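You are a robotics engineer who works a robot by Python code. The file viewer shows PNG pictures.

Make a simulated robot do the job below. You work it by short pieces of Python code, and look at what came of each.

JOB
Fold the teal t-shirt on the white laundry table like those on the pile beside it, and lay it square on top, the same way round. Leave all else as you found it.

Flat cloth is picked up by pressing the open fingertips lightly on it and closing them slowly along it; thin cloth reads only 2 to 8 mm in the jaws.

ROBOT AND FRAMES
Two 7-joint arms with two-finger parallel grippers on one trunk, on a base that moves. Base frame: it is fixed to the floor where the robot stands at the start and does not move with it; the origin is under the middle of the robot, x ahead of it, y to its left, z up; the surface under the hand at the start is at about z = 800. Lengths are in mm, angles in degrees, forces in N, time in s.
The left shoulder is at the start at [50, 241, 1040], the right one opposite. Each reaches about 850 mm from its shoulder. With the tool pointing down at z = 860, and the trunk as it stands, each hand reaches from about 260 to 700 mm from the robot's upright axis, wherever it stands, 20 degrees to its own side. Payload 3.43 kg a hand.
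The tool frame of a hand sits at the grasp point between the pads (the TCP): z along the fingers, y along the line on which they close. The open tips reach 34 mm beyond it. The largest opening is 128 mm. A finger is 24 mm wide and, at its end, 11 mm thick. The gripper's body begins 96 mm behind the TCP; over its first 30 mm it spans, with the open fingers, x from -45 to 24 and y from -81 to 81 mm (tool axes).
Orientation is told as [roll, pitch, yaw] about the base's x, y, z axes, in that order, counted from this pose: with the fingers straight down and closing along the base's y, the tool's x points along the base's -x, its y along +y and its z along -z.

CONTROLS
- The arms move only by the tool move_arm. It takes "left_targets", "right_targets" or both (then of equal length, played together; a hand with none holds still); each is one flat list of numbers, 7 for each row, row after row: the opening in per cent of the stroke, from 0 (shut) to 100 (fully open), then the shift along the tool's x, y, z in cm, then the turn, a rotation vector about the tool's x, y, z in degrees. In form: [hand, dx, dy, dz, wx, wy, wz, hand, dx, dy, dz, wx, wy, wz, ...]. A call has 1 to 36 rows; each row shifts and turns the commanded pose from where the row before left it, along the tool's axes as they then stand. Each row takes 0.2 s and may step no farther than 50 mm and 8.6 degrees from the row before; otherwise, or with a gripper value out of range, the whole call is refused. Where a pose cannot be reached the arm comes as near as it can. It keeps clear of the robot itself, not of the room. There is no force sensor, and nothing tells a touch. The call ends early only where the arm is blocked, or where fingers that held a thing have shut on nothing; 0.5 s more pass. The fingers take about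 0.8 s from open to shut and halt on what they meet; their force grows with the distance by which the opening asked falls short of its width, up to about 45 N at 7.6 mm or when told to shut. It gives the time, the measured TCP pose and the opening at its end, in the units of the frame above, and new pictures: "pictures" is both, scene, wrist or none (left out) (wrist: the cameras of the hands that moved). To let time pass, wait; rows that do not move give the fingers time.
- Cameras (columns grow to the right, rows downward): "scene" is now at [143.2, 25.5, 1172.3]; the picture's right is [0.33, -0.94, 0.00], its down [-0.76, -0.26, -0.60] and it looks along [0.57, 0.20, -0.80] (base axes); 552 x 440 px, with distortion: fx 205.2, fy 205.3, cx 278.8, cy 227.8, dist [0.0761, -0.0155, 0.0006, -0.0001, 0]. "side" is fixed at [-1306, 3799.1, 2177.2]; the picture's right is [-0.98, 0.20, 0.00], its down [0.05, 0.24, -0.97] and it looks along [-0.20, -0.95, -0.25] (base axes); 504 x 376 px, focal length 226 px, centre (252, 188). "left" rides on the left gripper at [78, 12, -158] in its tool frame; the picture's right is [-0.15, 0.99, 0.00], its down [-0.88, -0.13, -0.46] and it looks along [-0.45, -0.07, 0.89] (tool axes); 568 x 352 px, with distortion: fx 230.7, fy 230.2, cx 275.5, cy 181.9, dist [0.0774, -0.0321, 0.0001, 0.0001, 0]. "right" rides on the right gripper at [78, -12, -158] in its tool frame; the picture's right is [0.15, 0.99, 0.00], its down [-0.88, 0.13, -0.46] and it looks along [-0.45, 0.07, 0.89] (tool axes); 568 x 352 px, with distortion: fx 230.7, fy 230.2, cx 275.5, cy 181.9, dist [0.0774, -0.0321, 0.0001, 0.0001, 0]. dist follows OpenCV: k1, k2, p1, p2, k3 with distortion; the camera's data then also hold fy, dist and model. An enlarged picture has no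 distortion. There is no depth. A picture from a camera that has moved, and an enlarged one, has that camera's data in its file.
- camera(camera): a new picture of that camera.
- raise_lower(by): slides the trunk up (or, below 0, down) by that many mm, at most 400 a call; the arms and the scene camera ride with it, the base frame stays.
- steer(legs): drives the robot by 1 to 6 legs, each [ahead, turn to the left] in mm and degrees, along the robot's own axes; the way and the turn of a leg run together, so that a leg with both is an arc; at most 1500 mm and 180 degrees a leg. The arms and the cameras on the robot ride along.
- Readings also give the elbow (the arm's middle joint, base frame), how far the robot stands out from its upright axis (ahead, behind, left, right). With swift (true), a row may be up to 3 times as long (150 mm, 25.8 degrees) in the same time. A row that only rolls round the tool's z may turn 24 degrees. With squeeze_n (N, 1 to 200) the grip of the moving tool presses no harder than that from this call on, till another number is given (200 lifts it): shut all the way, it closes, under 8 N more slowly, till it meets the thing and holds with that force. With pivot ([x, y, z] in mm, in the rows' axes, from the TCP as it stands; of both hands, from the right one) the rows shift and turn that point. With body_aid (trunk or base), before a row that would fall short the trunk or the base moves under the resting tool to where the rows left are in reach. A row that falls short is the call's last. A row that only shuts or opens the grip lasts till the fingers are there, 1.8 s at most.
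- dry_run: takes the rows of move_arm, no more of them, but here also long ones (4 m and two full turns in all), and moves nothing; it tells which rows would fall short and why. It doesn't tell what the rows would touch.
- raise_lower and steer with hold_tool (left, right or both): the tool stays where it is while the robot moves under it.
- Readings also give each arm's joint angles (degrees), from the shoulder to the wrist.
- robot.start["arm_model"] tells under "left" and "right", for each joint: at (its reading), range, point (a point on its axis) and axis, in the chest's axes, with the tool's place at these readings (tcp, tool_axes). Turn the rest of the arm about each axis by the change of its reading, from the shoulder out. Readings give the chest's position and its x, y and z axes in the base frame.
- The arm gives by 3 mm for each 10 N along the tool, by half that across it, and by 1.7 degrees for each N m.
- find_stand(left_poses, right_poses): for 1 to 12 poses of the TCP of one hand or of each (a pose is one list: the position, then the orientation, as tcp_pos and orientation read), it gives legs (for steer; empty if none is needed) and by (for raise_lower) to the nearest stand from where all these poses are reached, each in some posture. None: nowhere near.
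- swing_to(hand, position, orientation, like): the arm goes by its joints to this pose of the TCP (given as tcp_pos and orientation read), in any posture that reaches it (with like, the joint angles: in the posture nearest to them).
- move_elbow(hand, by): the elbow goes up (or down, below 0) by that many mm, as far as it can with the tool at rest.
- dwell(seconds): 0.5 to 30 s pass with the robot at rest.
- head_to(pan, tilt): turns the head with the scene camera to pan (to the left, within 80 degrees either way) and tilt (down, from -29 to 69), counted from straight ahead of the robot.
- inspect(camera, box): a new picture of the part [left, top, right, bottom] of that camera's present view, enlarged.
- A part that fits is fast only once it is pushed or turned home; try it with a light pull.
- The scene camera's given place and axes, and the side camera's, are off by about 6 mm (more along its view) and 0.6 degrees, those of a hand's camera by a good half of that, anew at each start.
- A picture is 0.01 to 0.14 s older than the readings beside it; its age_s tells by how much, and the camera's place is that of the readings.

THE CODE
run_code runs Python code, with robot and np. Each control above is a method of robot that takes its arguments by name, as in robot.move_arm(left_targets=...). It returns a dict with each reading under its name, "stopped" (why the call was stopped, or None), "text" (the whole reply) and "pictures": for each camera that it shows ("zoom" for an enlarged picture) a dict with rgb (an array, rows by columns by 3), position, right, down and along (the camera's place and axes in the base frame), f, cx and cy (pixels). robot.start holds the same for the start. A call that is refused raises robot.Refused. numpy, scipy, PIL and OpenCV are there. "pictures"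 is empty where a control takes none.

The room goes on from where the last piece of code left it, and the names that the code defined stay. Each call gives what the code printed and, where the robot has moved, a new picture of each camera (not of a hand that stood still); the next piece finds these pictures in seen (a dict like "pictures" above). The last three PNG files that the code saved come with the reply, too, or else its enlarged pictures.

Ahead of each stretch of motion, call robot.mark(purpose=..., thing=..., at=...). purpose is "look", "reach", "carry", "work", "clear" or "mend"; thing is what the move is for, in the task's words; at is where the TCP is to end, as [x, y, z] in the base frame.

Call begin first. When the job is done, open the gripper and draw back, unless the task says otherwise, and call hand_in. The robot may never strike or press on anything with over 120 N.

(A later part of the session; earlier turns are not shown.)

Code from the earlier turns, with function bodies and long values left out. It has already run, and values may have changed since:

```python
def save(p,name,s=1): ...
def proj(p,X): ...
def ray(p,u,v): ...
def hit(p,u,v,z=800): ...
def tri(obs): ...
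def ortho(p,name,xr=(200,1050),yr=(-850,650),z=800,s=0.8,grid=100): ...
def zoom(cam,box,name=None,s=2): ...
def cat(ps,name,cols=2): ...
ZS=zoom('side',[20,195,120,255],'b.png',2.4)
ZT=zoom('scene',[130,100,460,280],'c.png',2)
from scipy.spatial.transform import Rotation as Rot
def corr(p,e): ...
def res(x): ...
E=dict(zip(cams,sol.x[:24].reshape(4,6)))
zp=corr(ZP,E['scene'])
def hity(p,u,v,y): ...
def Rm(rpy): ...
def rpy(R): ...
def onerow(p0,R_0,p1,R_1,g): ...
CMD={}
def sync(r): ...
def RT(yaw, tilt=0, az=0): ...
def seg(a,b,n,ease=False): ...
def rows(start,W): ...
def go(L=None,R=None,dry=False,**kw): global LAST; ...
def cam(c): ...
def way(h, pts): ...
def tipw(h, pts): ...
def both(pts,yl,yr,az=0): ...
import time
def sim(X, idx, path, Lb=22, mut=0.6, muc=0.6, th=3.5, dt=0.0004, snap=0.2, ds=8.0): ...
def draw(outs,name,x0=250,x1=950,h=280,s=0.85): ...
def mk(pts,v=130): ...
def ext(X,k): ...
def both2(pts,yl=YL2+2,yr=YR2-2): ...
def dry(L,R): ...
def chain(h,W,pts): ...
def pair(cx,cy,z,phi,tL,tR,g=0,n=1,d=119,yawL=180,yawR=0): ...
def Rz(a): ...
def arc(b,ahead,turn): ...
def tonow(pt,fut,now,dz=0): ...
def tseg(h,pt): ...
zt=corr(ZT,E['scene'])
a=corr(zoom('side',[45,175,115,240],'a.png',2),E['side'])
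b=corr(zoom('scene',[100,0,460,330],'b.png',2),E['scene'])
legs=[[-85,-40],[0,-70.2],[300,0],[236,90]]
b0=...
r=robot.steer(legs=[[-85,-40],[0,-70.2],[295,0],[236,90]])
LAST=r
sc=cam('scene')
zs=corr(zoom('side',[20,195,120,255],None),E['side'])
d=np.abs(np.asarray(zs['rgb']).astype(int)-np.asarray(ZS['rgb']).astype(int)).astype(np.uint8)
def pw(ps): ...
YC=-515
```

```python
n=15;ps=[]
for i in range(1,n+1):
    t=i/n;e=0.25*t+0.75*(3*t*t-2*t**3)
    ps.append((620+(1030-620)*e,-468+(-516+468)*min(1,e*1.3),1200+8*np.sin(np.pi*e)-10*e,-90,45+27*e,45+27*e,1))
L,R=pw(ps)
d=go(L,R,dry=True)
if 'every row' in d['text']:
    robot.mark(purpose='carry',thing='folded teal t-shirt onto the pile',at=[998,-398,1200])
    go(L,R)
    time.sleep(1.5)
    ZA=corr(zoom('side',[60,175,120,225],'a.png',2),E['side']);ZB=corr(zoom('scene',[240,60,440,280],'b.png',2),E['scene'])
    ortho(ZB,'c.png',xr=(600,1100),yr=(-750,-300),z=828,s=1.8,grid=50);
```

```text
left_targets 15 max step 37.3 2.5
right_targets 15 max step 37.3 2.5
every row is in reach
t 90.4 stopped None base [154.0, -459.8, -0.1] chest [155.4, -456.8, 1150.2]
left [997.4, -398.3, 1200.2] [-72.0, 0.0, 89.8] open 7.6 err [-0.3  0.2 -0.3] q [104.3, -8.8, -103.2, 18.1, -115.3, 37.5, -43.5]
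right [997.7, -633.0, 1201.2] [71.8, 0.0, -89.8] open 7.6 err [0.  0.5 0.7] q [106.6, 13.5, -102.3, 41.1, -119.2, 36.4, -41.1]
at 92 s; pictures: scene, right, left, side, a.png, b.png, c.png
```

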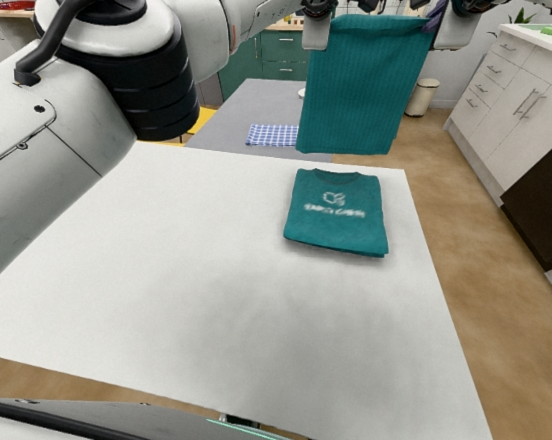

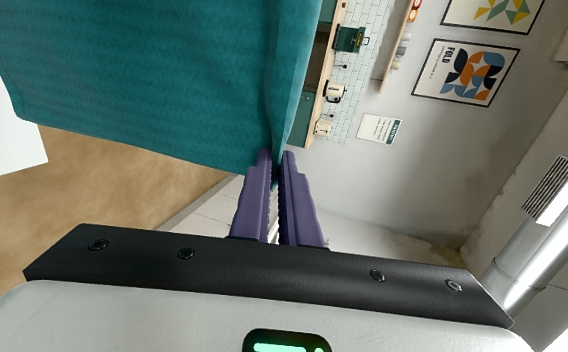

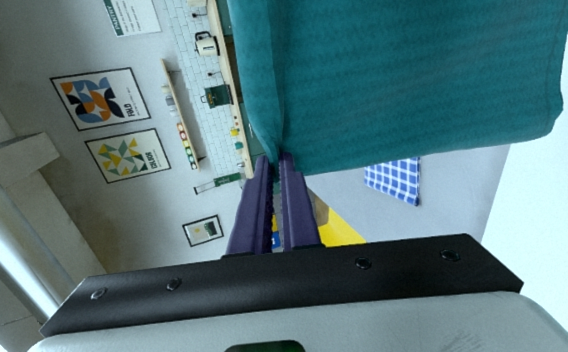

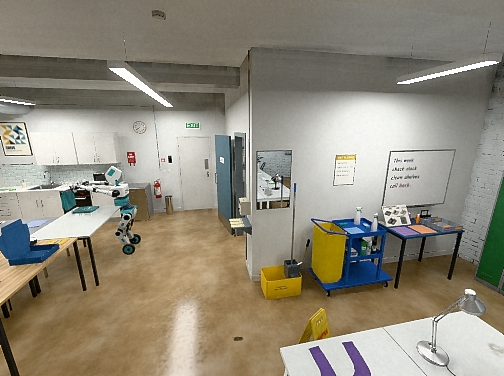

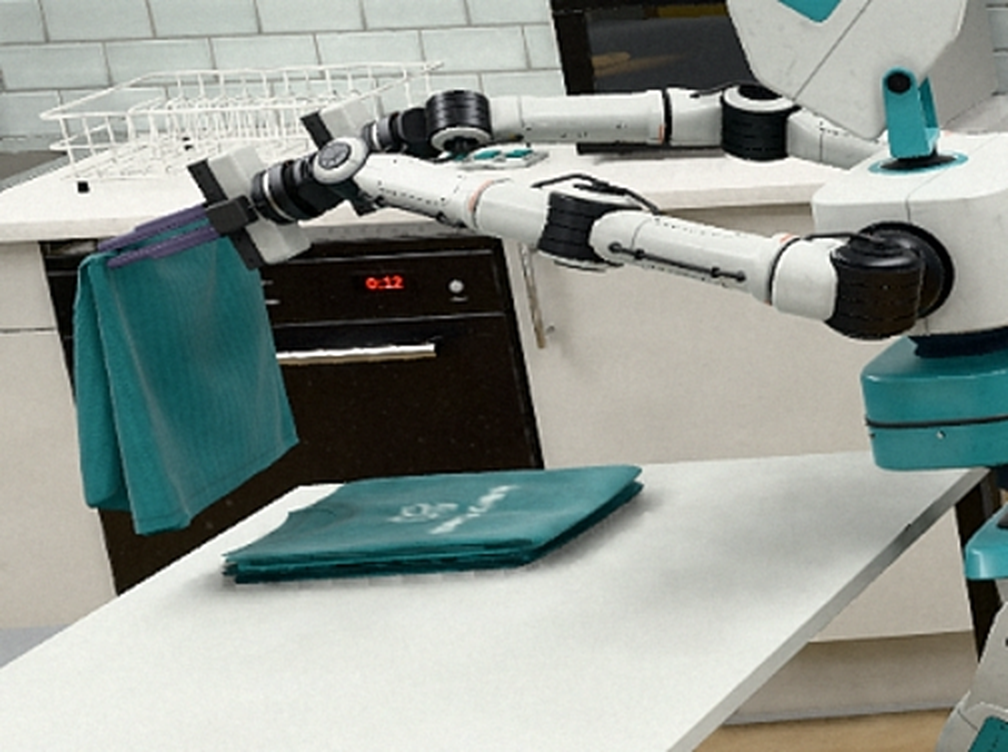

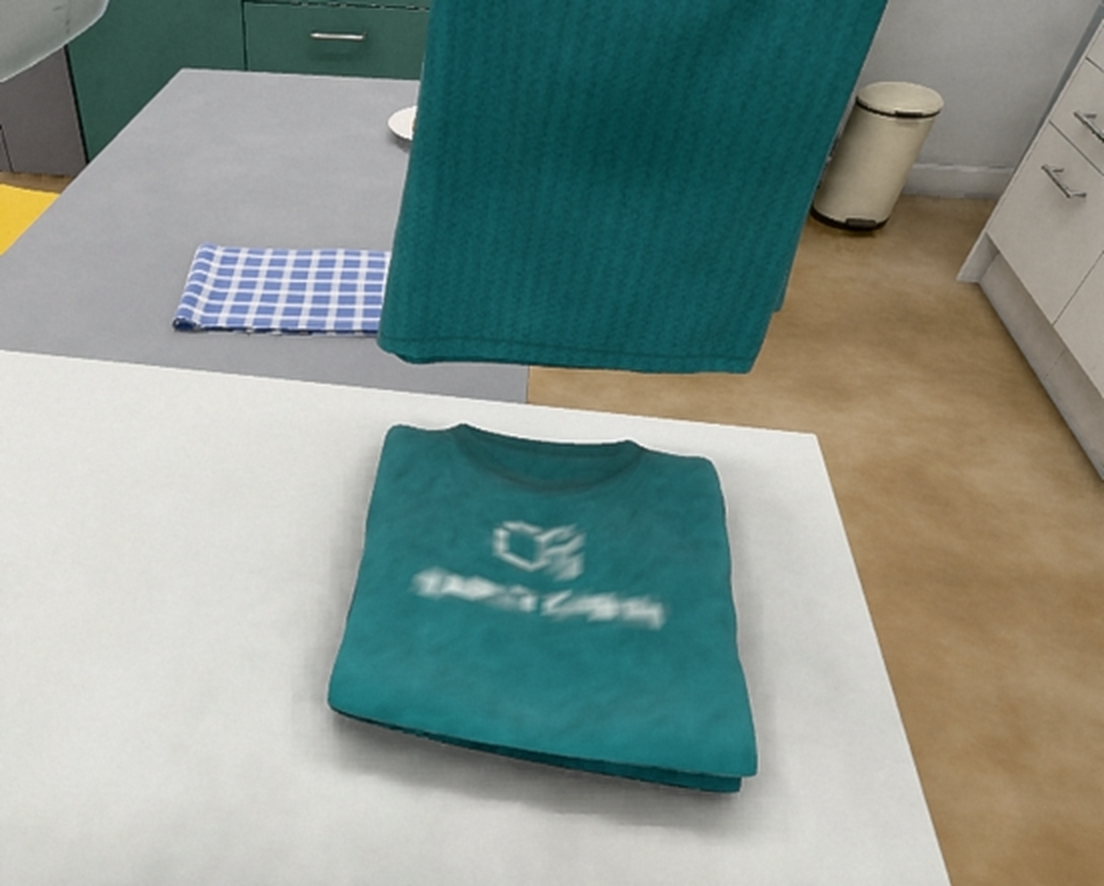

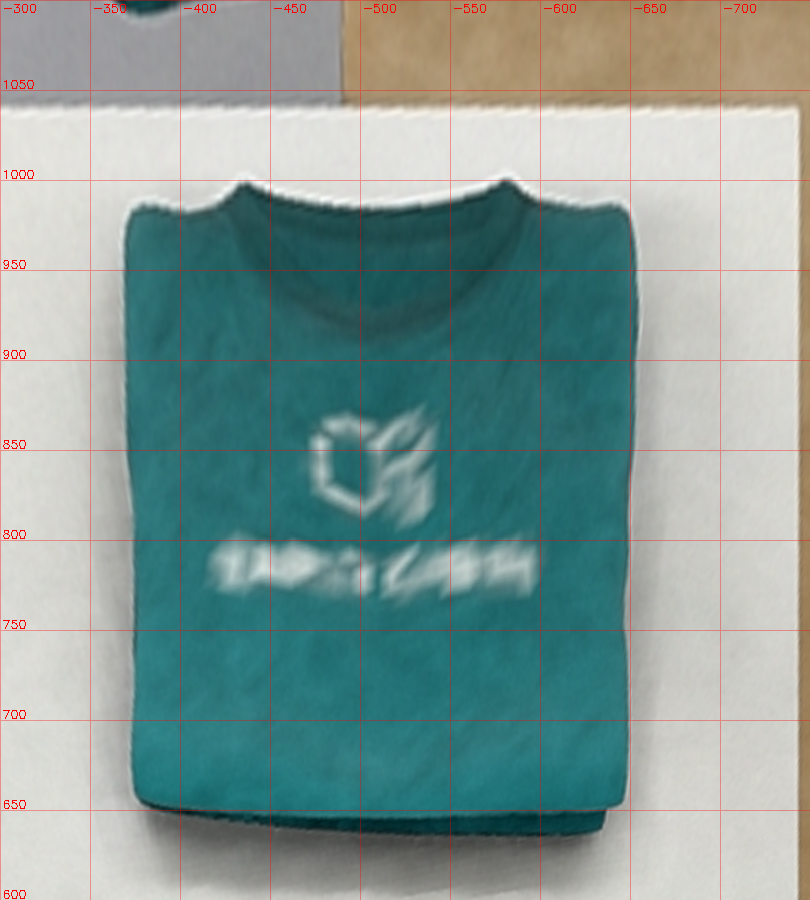

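```python
print('hemL',tri([(ZB,415/2,363/2),(ZA,178/2,529/2)]))
print('hemL2',tri([(ZB,380/2,346/2),(ZA,138/2,533/2)]))
print('hemR',tri([(ZB,750/2,372/2),(ZA,298/2,441/2)]))
print('pile nkL',tri([(ZB,463/2,424/2),(zp,120/2,303/2)]),'nkR',tri([(ZB,630/2,441/2),(zp,395/2,232/2)]))
print('pile NR',tri([(ZB,757/2,772/2),(zp,1015/2,438/2)]),'NL',tri([(ZB,330/2,703/2),(zp,425/2,648/2)]))
for x in (1000,1030,1060): print(x,proj(ZA,np.array([x,-385,850.]))*2)
```

```text
hemL (array([1013.5, -386.3,  874.1]), [array([ 0.1, -0.5]), array([0.3, 0.3])])
hemL2 (array([1032.6, -352.3,  880.1]), [array([ 0.3, -2.4]), array([1.4, 1.5])])
hemR (array([1022.8, -664.3,  889.1]), [array([-0. ,  0.2]), array([-0.1, -0.1])])
pile nkL (array([ 999.2, -435.9,  826.1]), [array([0. , 0.1]), array([-0.1, -0.1])]) nkR (array([ 999.8, -583.5,  826.1]), [array([0.1, 0.4]), array([-0.5, -0.6])])
pile NR (array([ 650.4, -644.4,  834.1]), [array([0.3, 0.6]), array([-0.9, -0.6])]) NL (array([ 658.7, -376.6,  828.9]), [array([-0.3, -0.8]), array([1.3, 1.1])])
1000 [195.9 549.1]
1030 [165.7 551.1]
1060 [135.3 553.1]
at 92 s; pictures: none, as the robot has not moved
```

```python
YC=-511.5
lay1=[(1008,-513,1166,-90,71,71,2),(988,YC,1142,-90,70,70,2),(930,YC,1116,-90,67,67,3),(850,YC,1056,-90,62,62,4)]
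lay2=[(770,YC,976,-90,57,57,4),(715,YC,905,-90,54,54,4),(680,YC,862,-90,52,52,3)]
d=go(*pw(lay1+lay2),dry=True)
if 'every row' in d['text']:
    robot.mark(purpose='carry',thing='lay the folded teal t-shirt on the pile',at=[653,-394,883])
    go(*pw(lay1))
    zoom('side',[60,185,110,225],'a.png',2);zoom('scene',[240,80,450,280],'b.png',2);
```

```text
left_targets 22 max step 27.6 1.3
right_targets 22 max step 27.6 1.3
every row is in reach
t 94.5 stopped None base [154.0, -459.8, -0.1] chest [155.5, -457.1, 1151.3]
left [819.7, -394.1, 1072.0] [-62.3, 0.2, 90.1] open 7.6 err [-0.3 -0.1  0. ] q [112.6, 19.0, -113.5, 94.4, -135.8, 63.3, 5.4]
right [820.0, -628.9, 1071.8] [62.3, 0.0, -89.8] open 7.6 err [ 0.   0.1 -0.2] q [109.0, 38.8, -109.0, 102.7, -140.4, 59.2, -5.3]
at 95 s; pictures: scene, right, left, side, a.png, b.png
```

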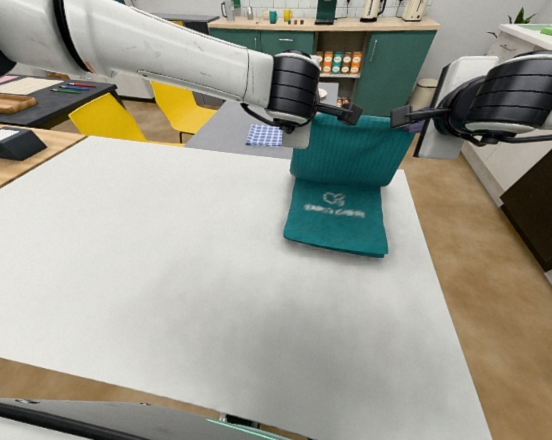

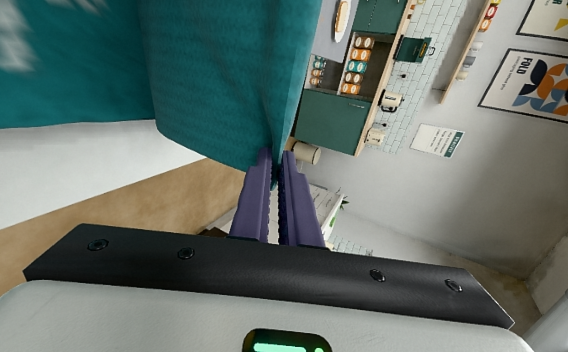

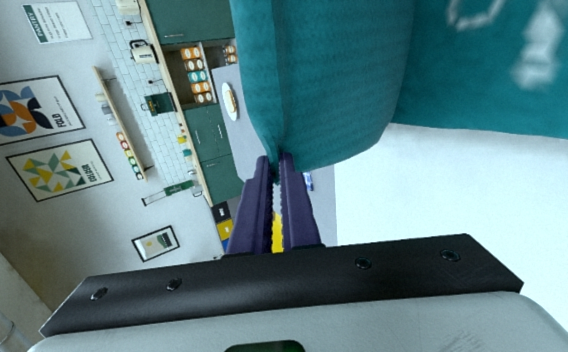

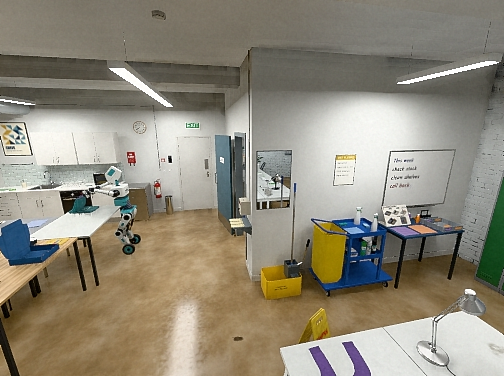

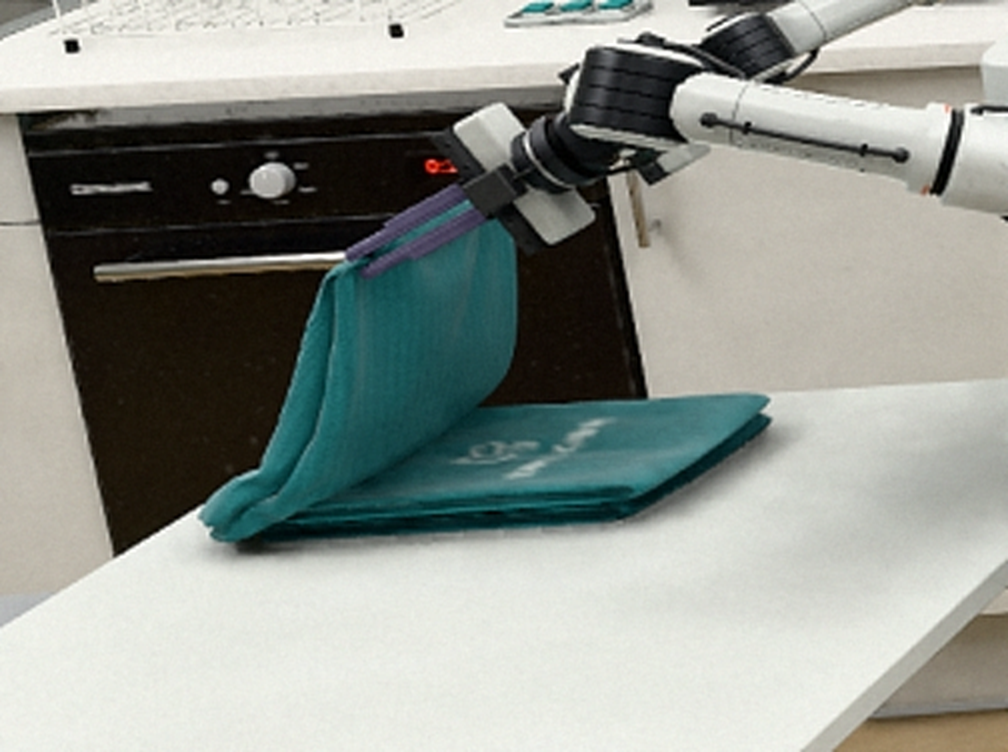

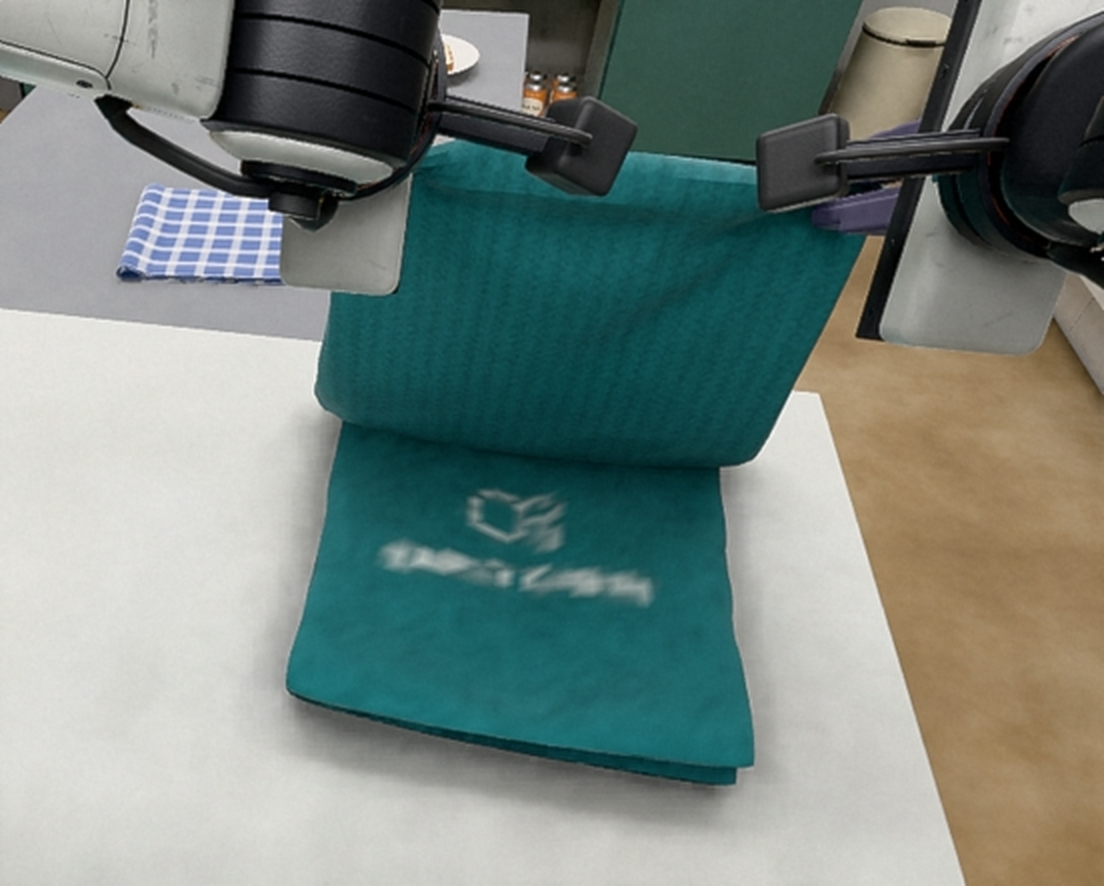

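```python
go(*pw(lay2[:2]+[(690,YC,872,-90,52,52,2)]))
ZA=corr(zoom('side',[62,192,104,224],'a.png',2),E['side']);ZB=corr(zoom('scene',[250,130,430,290],'b.png',2),E['scene'])
ortho(ZB,'c.png',xr=(600,1100),yr=(-750,-300),z=850,s=1.8,grid=50);
```

```text
t 97.7 stopped None base [154.0, -459.8, -0.1] chest [155.4, -456.7, 1150.0]
left [662.6, -394.4, 892.7] [-51.8, 0.0, 90.2] open 7.6 err [-0.6 -0.4 -0.2] q [99.4, 18.0, -121.9, 119.0, -148.3, 79.5, 29.5]
right [663.5, -628.9, 893.3] [52.0, 0.0, -90.2] open 7.6 err [0.3 0.1 0.4] q [93.6, 44.5, -118.7, 128.3, -159.8, 73.8, 15.5]
at 98 s; pictures: scene, right, left, side, a.png, b.png, c.png
```

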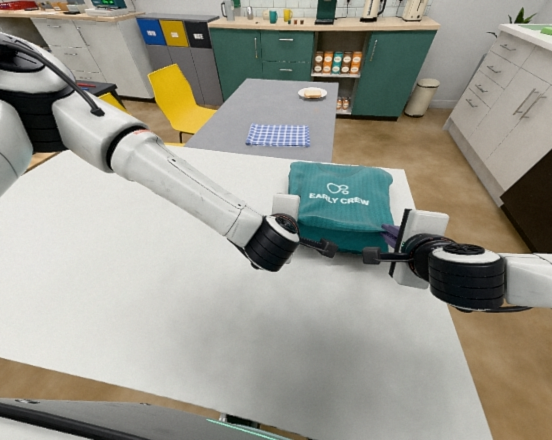

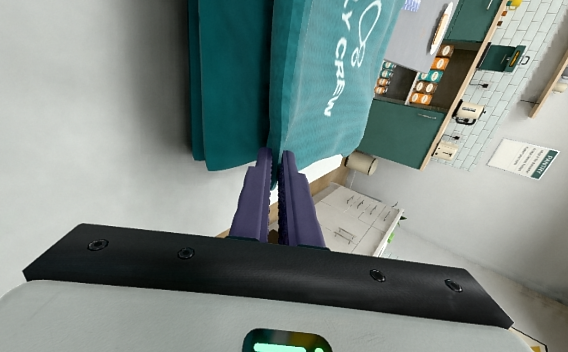

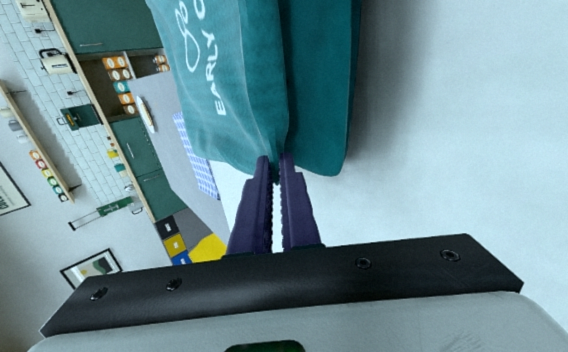

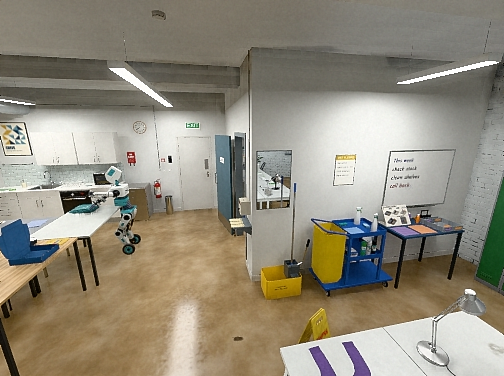

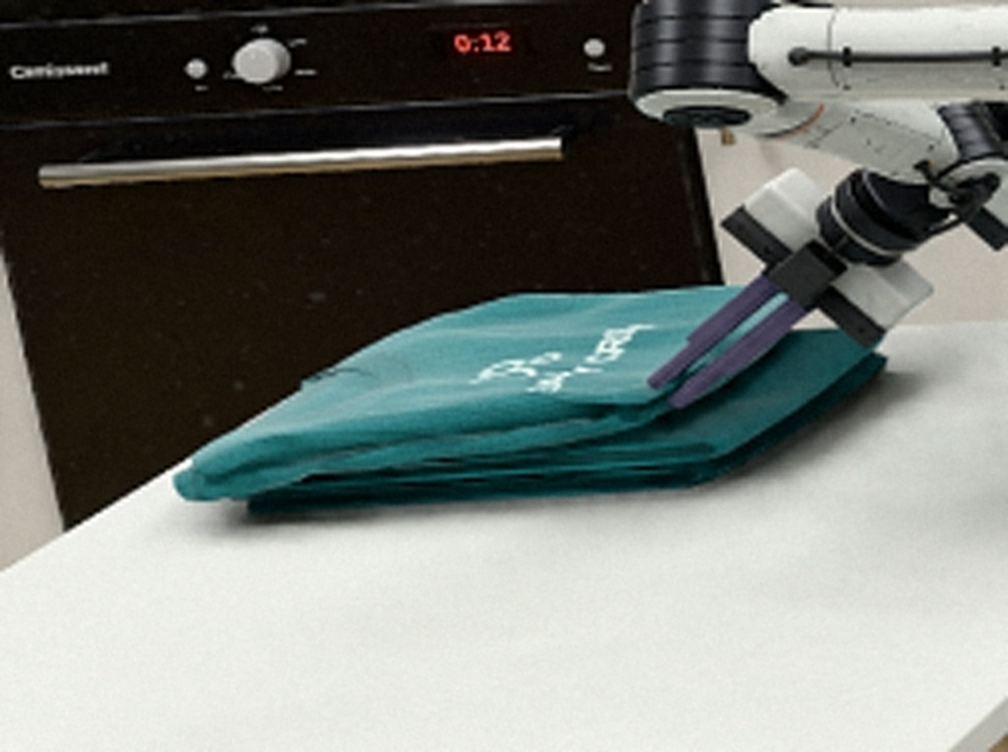

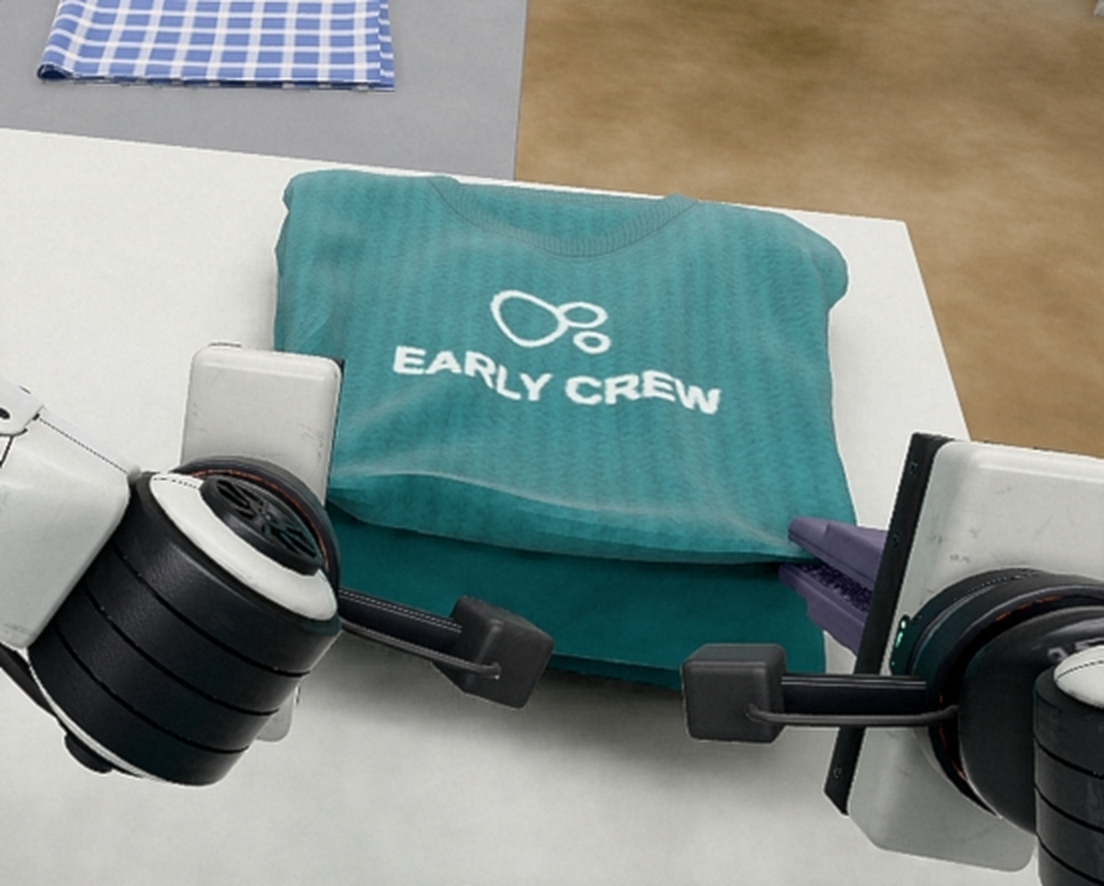

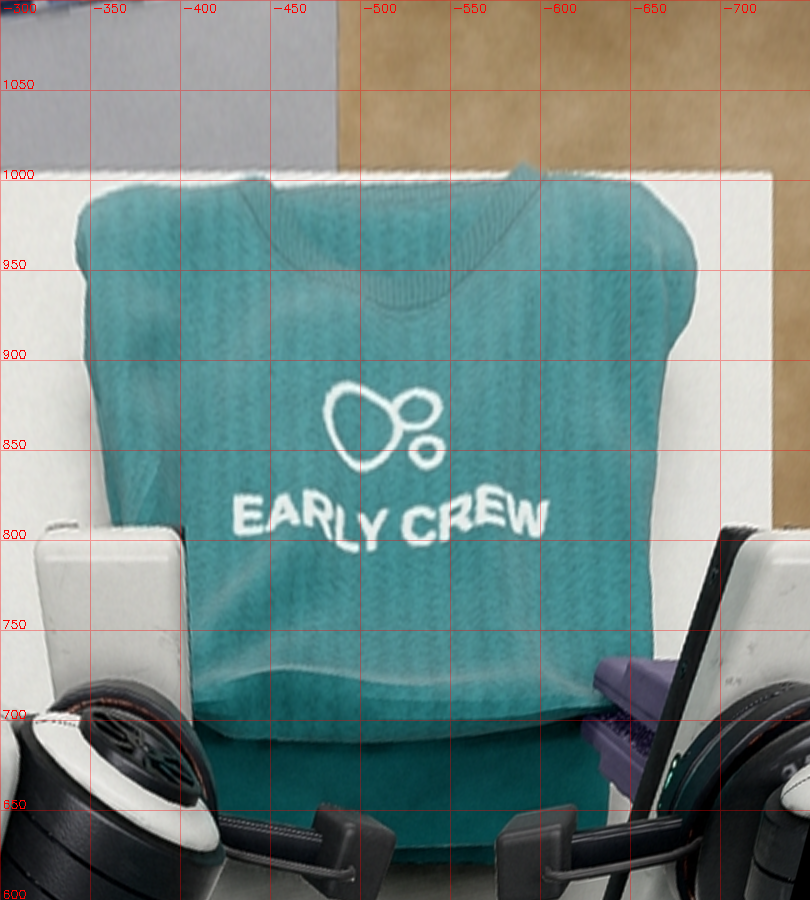

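```python
print('upper L corner',tri([(ZB,288/2,185/2),(ZA,195/2,462/2)]))
print('lower L corner',tri([(ZB,283/2,205/2),(ZA,178/2,482/2)]))
print('E of EARLY',tri([(ZB,398/2,372/2),(ZA,530/2,392/2)]))
def pose2(x,y,z,t,toe,g,side,d=117.5):
    R_0=RT(90*side,t,0);P=np.array([x,y+side*d,z],float)-20*R_0[:,2]
    Rr=R_0@Rot.from_euler('y',toe,degrees=True).as_matrix()
    return [P-14*Rr[:,2],Rr,g]
def pw2(ps):
    # (x,y,z of tip, tilt, toe-in, rows[, opening[, half distance]])
    out=[]
    for h,s in(('left',1),('right',-1)):
        cur=CMD[h];W=[]
        for p in ps:
            nx=pose2(*p[:5],p[6] if len(p)>6 else 0,s,p[7] if len(p)>7 else 117.5);W+=seg(cur,nx,p[5]);cur=nx
        out.append(W)
    return out
for toe in (15,25,35):
    ps=[(720,YC,915,52,0,1),(775,YC,985,52,toe*.3,1),(845,YC,1075,52,toe*.7,1),(885,YC,1140,52,toe,1),(900,YC,1195,52,toe,1),(975,YC,1170,68,toe,1),(975,YC,1140,68,toe,1),(850,YC,1056,60,toe,1),(770,YC,976,56,toe*.7,1),(680,YC,862,52,0,1)]
    print(toe,dry(*pw2(ps)))
```

```text
upper L corner (array([ 970.4, -343.9,  856.2]), [array([ 0.3, -3.7]), array([2.6, 2.4])])
lower L corner (array([ 979.1, -339.9,  840. ]), [array([ 0.5, -6.8]), array([5. , 4.4])])
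E of EARLY (array([ 793.8, -432.6,  864.7]), [array([ 0.3, -5. ]), array([3.3, 2.3])])
15 every row is in reach
25 every row is in reach
35 every row is in reach
at 98 s; pictures: scene, side
```

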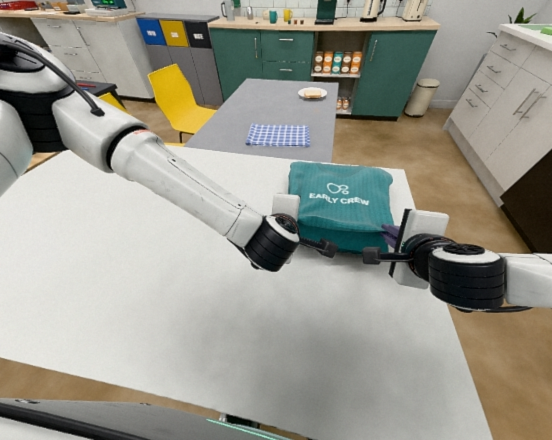

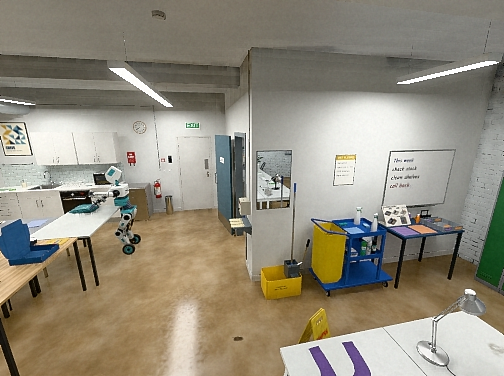

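```python
ps=[(718,YC,915,50,0,2),(775,YC,985,48,8,3),(845,YC,1075,46,18,4),(885,YC,1140,45,25,3),(900,YC,1198,45,25,3)]
L,R=pw2(ps)
d=go(L,R,dry=True)
if 'every row' in d['text']:
    robot.mark(purpose='mend',thing='side flaps of the folded teal t-shirt',at=[float(v) for v in L[-1][0]])
    go(L,R);time.sleep(1.2)
    ZA=corr(zoom('side',[60,175,120,225],'a.png',2),E['side']);ZB=corr(zoom('scene',[240,0,480,270],'b.png',2),E['scene'])
```

```text
left_targets 15 max step 30.5 2.7
right_targets 15 max step 30.5 2.7
every row is in reach
t 101.6 stopped None base [154.0, -459.8, -0.1] chest [155.5, -456.8, 1150.7]
left [876.2, -388.8, 1221.4] [-47.8, 17.4, 71.5] open 7.6 err [-0.7 -0.7  0.3] q [113.9, 17.1, -91.8, 49.9, -76.5, 58.4, -65.9]
right [876.6, -634.2, 1221.5] [48.2, 17.3, -71.5] open 7.6 err [-0.3  0.7  0.4] q [113.2, 29.4, -90.3, 52.3, -72.7, 61.0, -76.6]
at 103 s; pictures: scene, right, left, side, a.png, b.png
```

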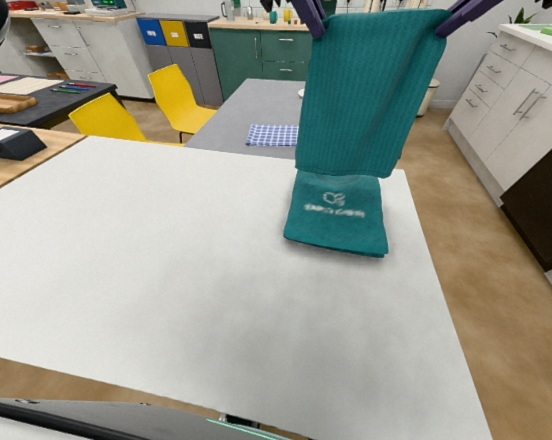

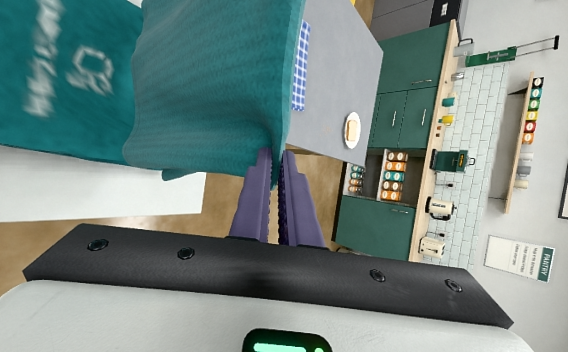

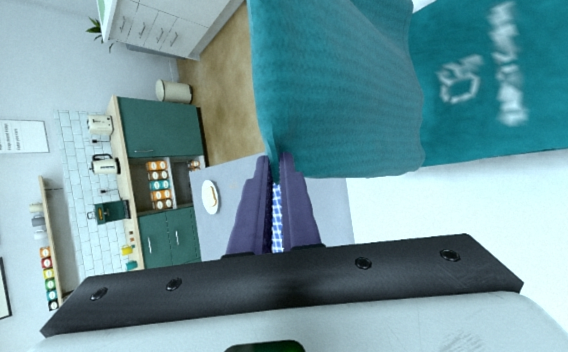

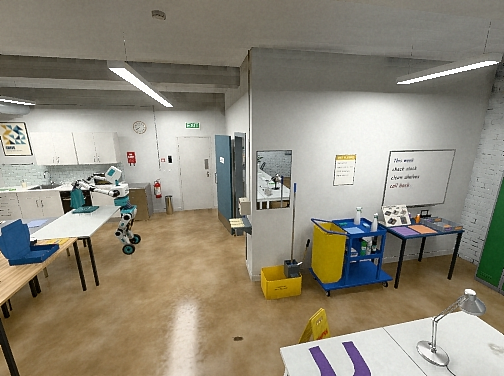

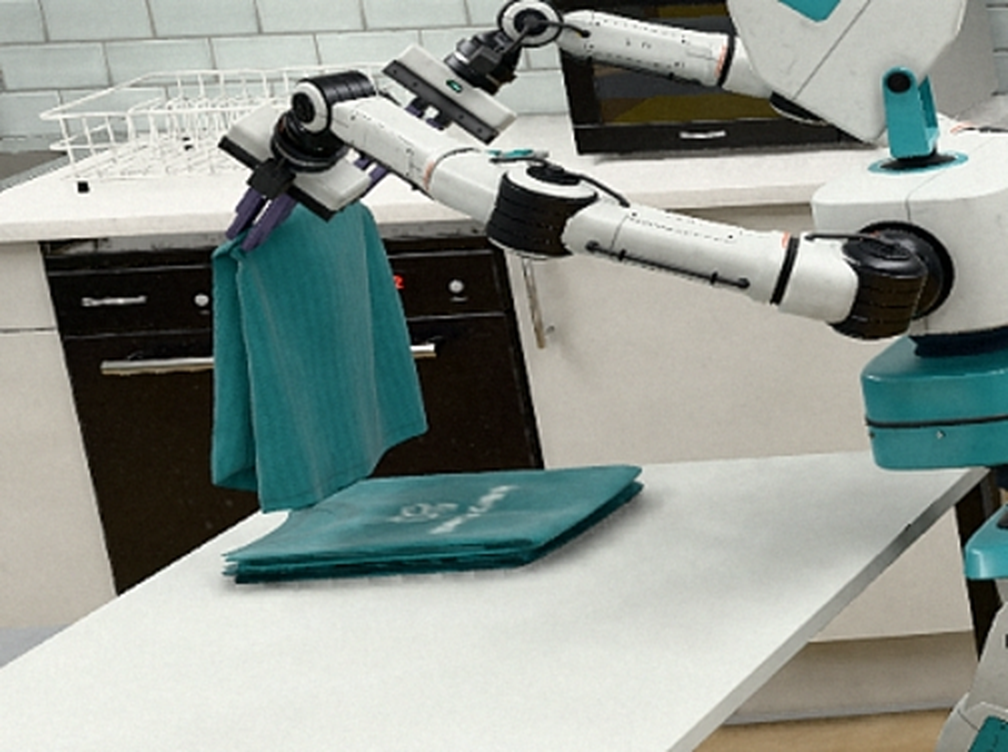

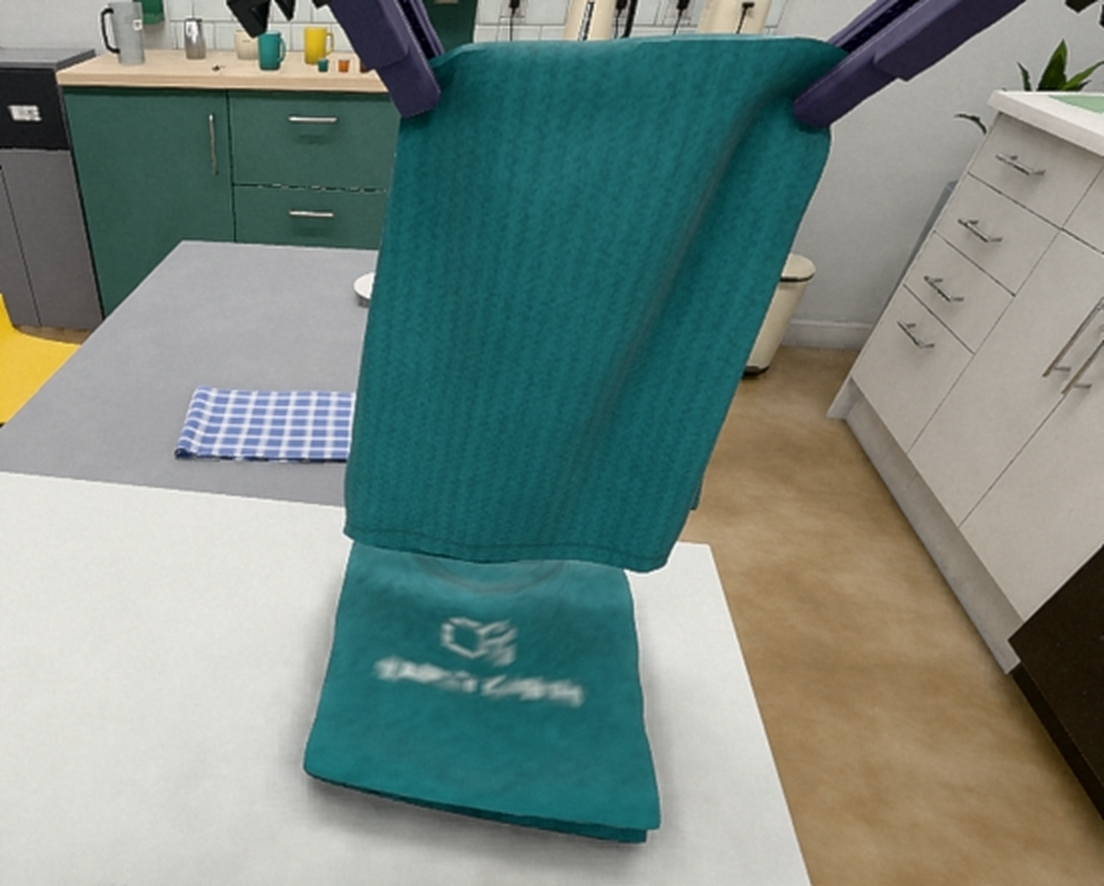

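```python
def hitx(p,u,v,x):
    d=ray(p,u,v); return p['position']+d*(x-p['position'][0])/d[0]
print('hemL',tri([(ZB,346/2,533/2),(ZA,275/2,510/2)]))
print('hemR',tri([(ZB,664/2,567/2),(ZA,426/2,431/2)]))
print('shoulder R',[hitx(ZB,697/2,507/2,x) for x in (920,940,960)])
cat([zoom('side',[70,188,92,212]),zoom('side',[76,185,98,209]),zoom('right',[100,100,280,220]),zoom('left',[280,100,460,220])],'a.png')
```

```text
hemL (array([ 903.4, -370.2,  890.6]), [array([ 0.2, -2.7]), array([1.8, 1.6])])
hemR (array([ 880.5, -651.9,  897.3]), [array([-0.3,  1.5]), array([-0.9, -0.8])])
shoulder R [array([ 920. , -669.6,  936.6]), array([ 940. , -677.3,  925.4]), array([ 960. , -684.9,  914.2])]
at 103 s; pictures: a.png
```

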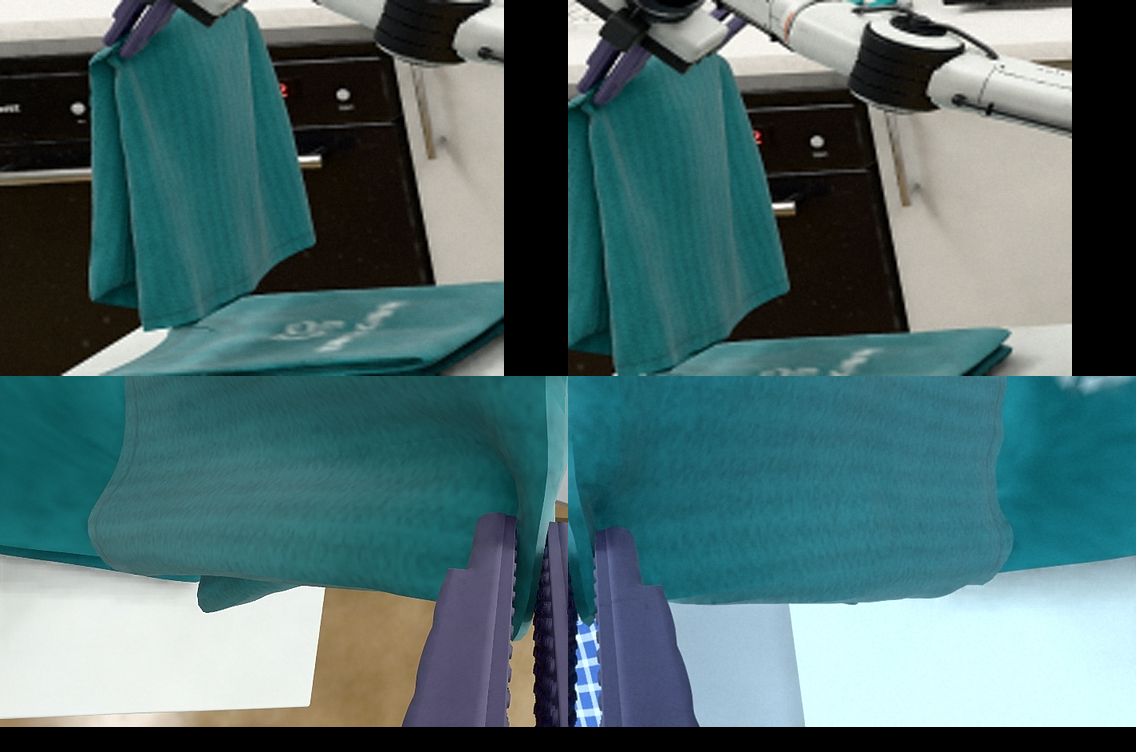

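```python
def pose2(x,y,z,t,toe,g,side,d=117.5):
    R_0=RT(90*side,t,0);P=np.array([x,y+side*d,z],float)-20*R_0[:,2]
    ty,rx=toe if isinstance(toe,tuple) else (toe,0)
    Rr=Rot.from_euler('x',-side*rx,degrees=True).as_matrix()@R_0@Rot.from_euler('y',ty,degrees=True).as_matrix()
    return [P-14*Rr[:,2],Rr,g]
for toe in ((10,40),(15,30)):
    ps=[(930,YC,1195,55,toe,1),(975,YC,1170,68,toe,1),(975,YC,1140,68,toe,1),(850,YC,1056,60,toe,1),(770,YC,976,56,(toe[0]*.7,toe[1]*.7),1),(680,YC,862,52,0,1)]
    print(toe,dry(*pw2(ps)))
L,R=pw2([(925,YC,1198,52,(10,40),7)])
d=go(L,R,dry=True)
if 'every row' in d['text']:
    robot.mark(purpose='mend',thing='side flaps of the folded teal t-shirt',at=[float(v) for v in L[-1][0]])
    go(L,R);time.sleep(1.0)
    ZA=corr(zoom('side',[60,175,120,225],'a.png',2),E['side']);ZB=corr(zoom('scene',[240,0,480,270],'b.png',2),E['scene'])
```

```text
(10, 40) every row is in reach
(15, 30) every row is in reach
left_targets 7 max step 3.2 4.7
right_targets 7 max step 3.2 4.7
every row is in reach
t 105.2 stopped None base [154.0, -459.8, -0.1] chest [155.5, -456.8, 1150.2]
left [897.7, -387.1, 1215.2] [-59.8, 45.8, 78.4] open 7.6 err [-0.7 -0.4 -0.1] q [109.5, 27.3, -96.1, 66.3, -84.7, 30.5, -30.1]
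right [897.7, -635.1, 1215.5] [59.8, 45.9, -78.7] open 7.6 err [-0.7  1.2  0.2] q [106.7, 38.9, -90.8, 65.9, -72.0, 35.1, -50.3]
at 107 s; pictures: scene, right, left, side, a.png, b.png
```

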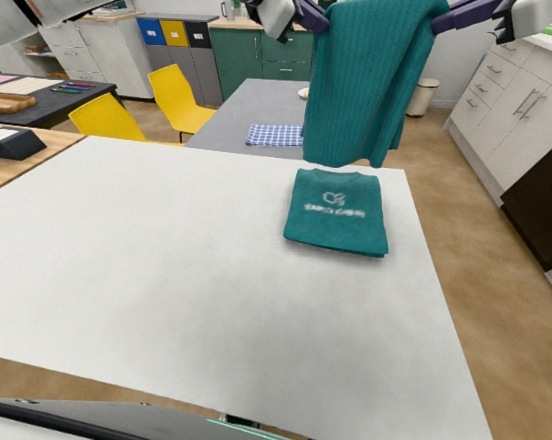

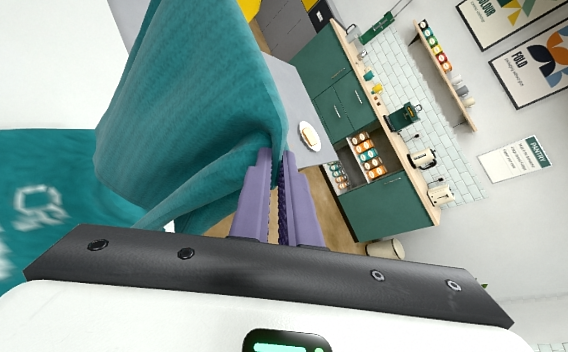

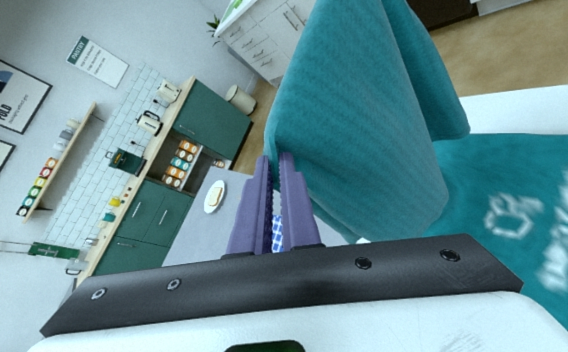

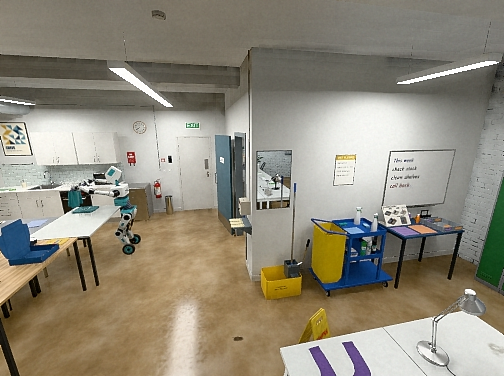

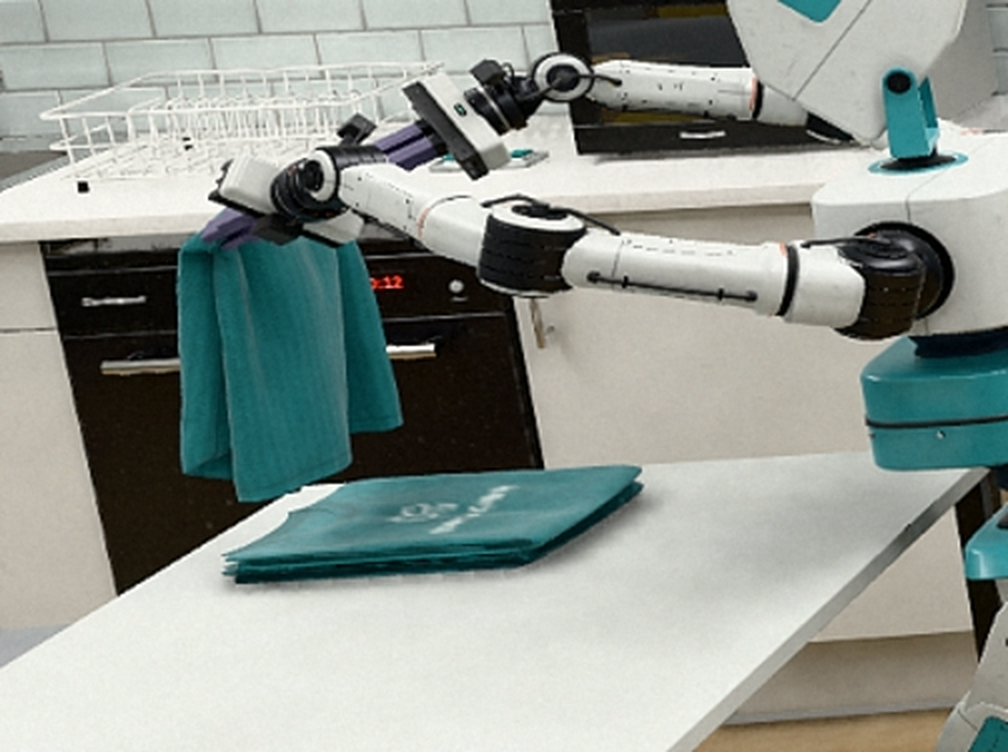

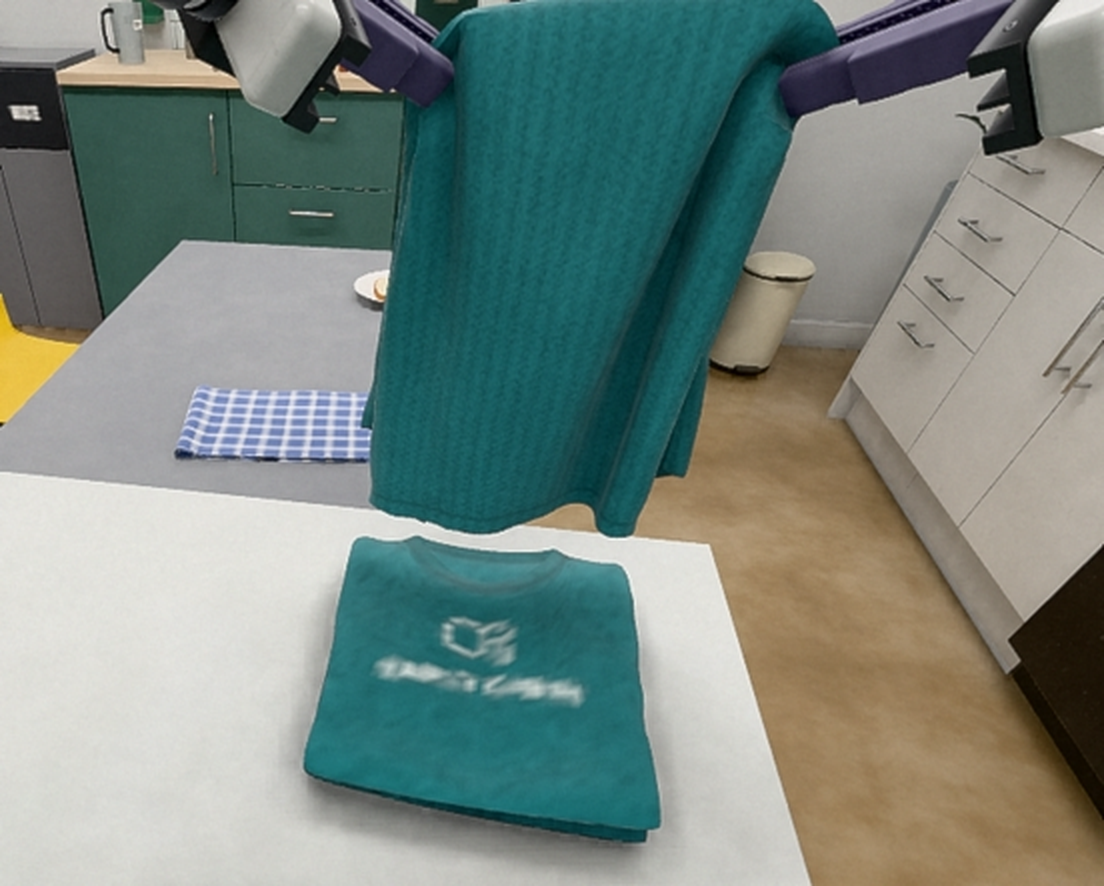

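```python
print('hemL',tri([(ZB,371/2,502/2),(ZA,243/2,500/2)]))
print('hemR',tri([(ZB,633/2,533/2),(ZA,401/2,425/2)]))
print('shL',tri([(ZB,362/2,428/2),(ZA,184/2,472/2)]))
print('shoulder R',[hitx(ZB,686/2,476/2,x) for x in (940,960,980,1000)])
cat([zoom('side',[66,188,90,212]),zoom('scene',[290,100,420,190]),zoom('right',[60,60,300,260]),zoom('left',[260,60,500,260])],'a.png')
```

```text
hemL (array([ 943.1, -388.3,  900. ]), [array([ 0.2, -2.1]), array([1.3, 1.3])])
hemR (array([ 890.5, -619.3,  917.8]), [array([-0.6,  2.8]), array([-1.5, -1.5])])
shL (array([ 987. , -369.8,  946.3]), [array([-0. ,  0.2]), array([-0.1, -0.1])])
shoulder R [array([ 940. , -657.1,  952.5]), array([ 960. , -664.1,  942.1]), array([ 980. , -671.1,  931.8]), array([1000. , -678.1,  921.5])]
at 108 s; pictures: a.png
```

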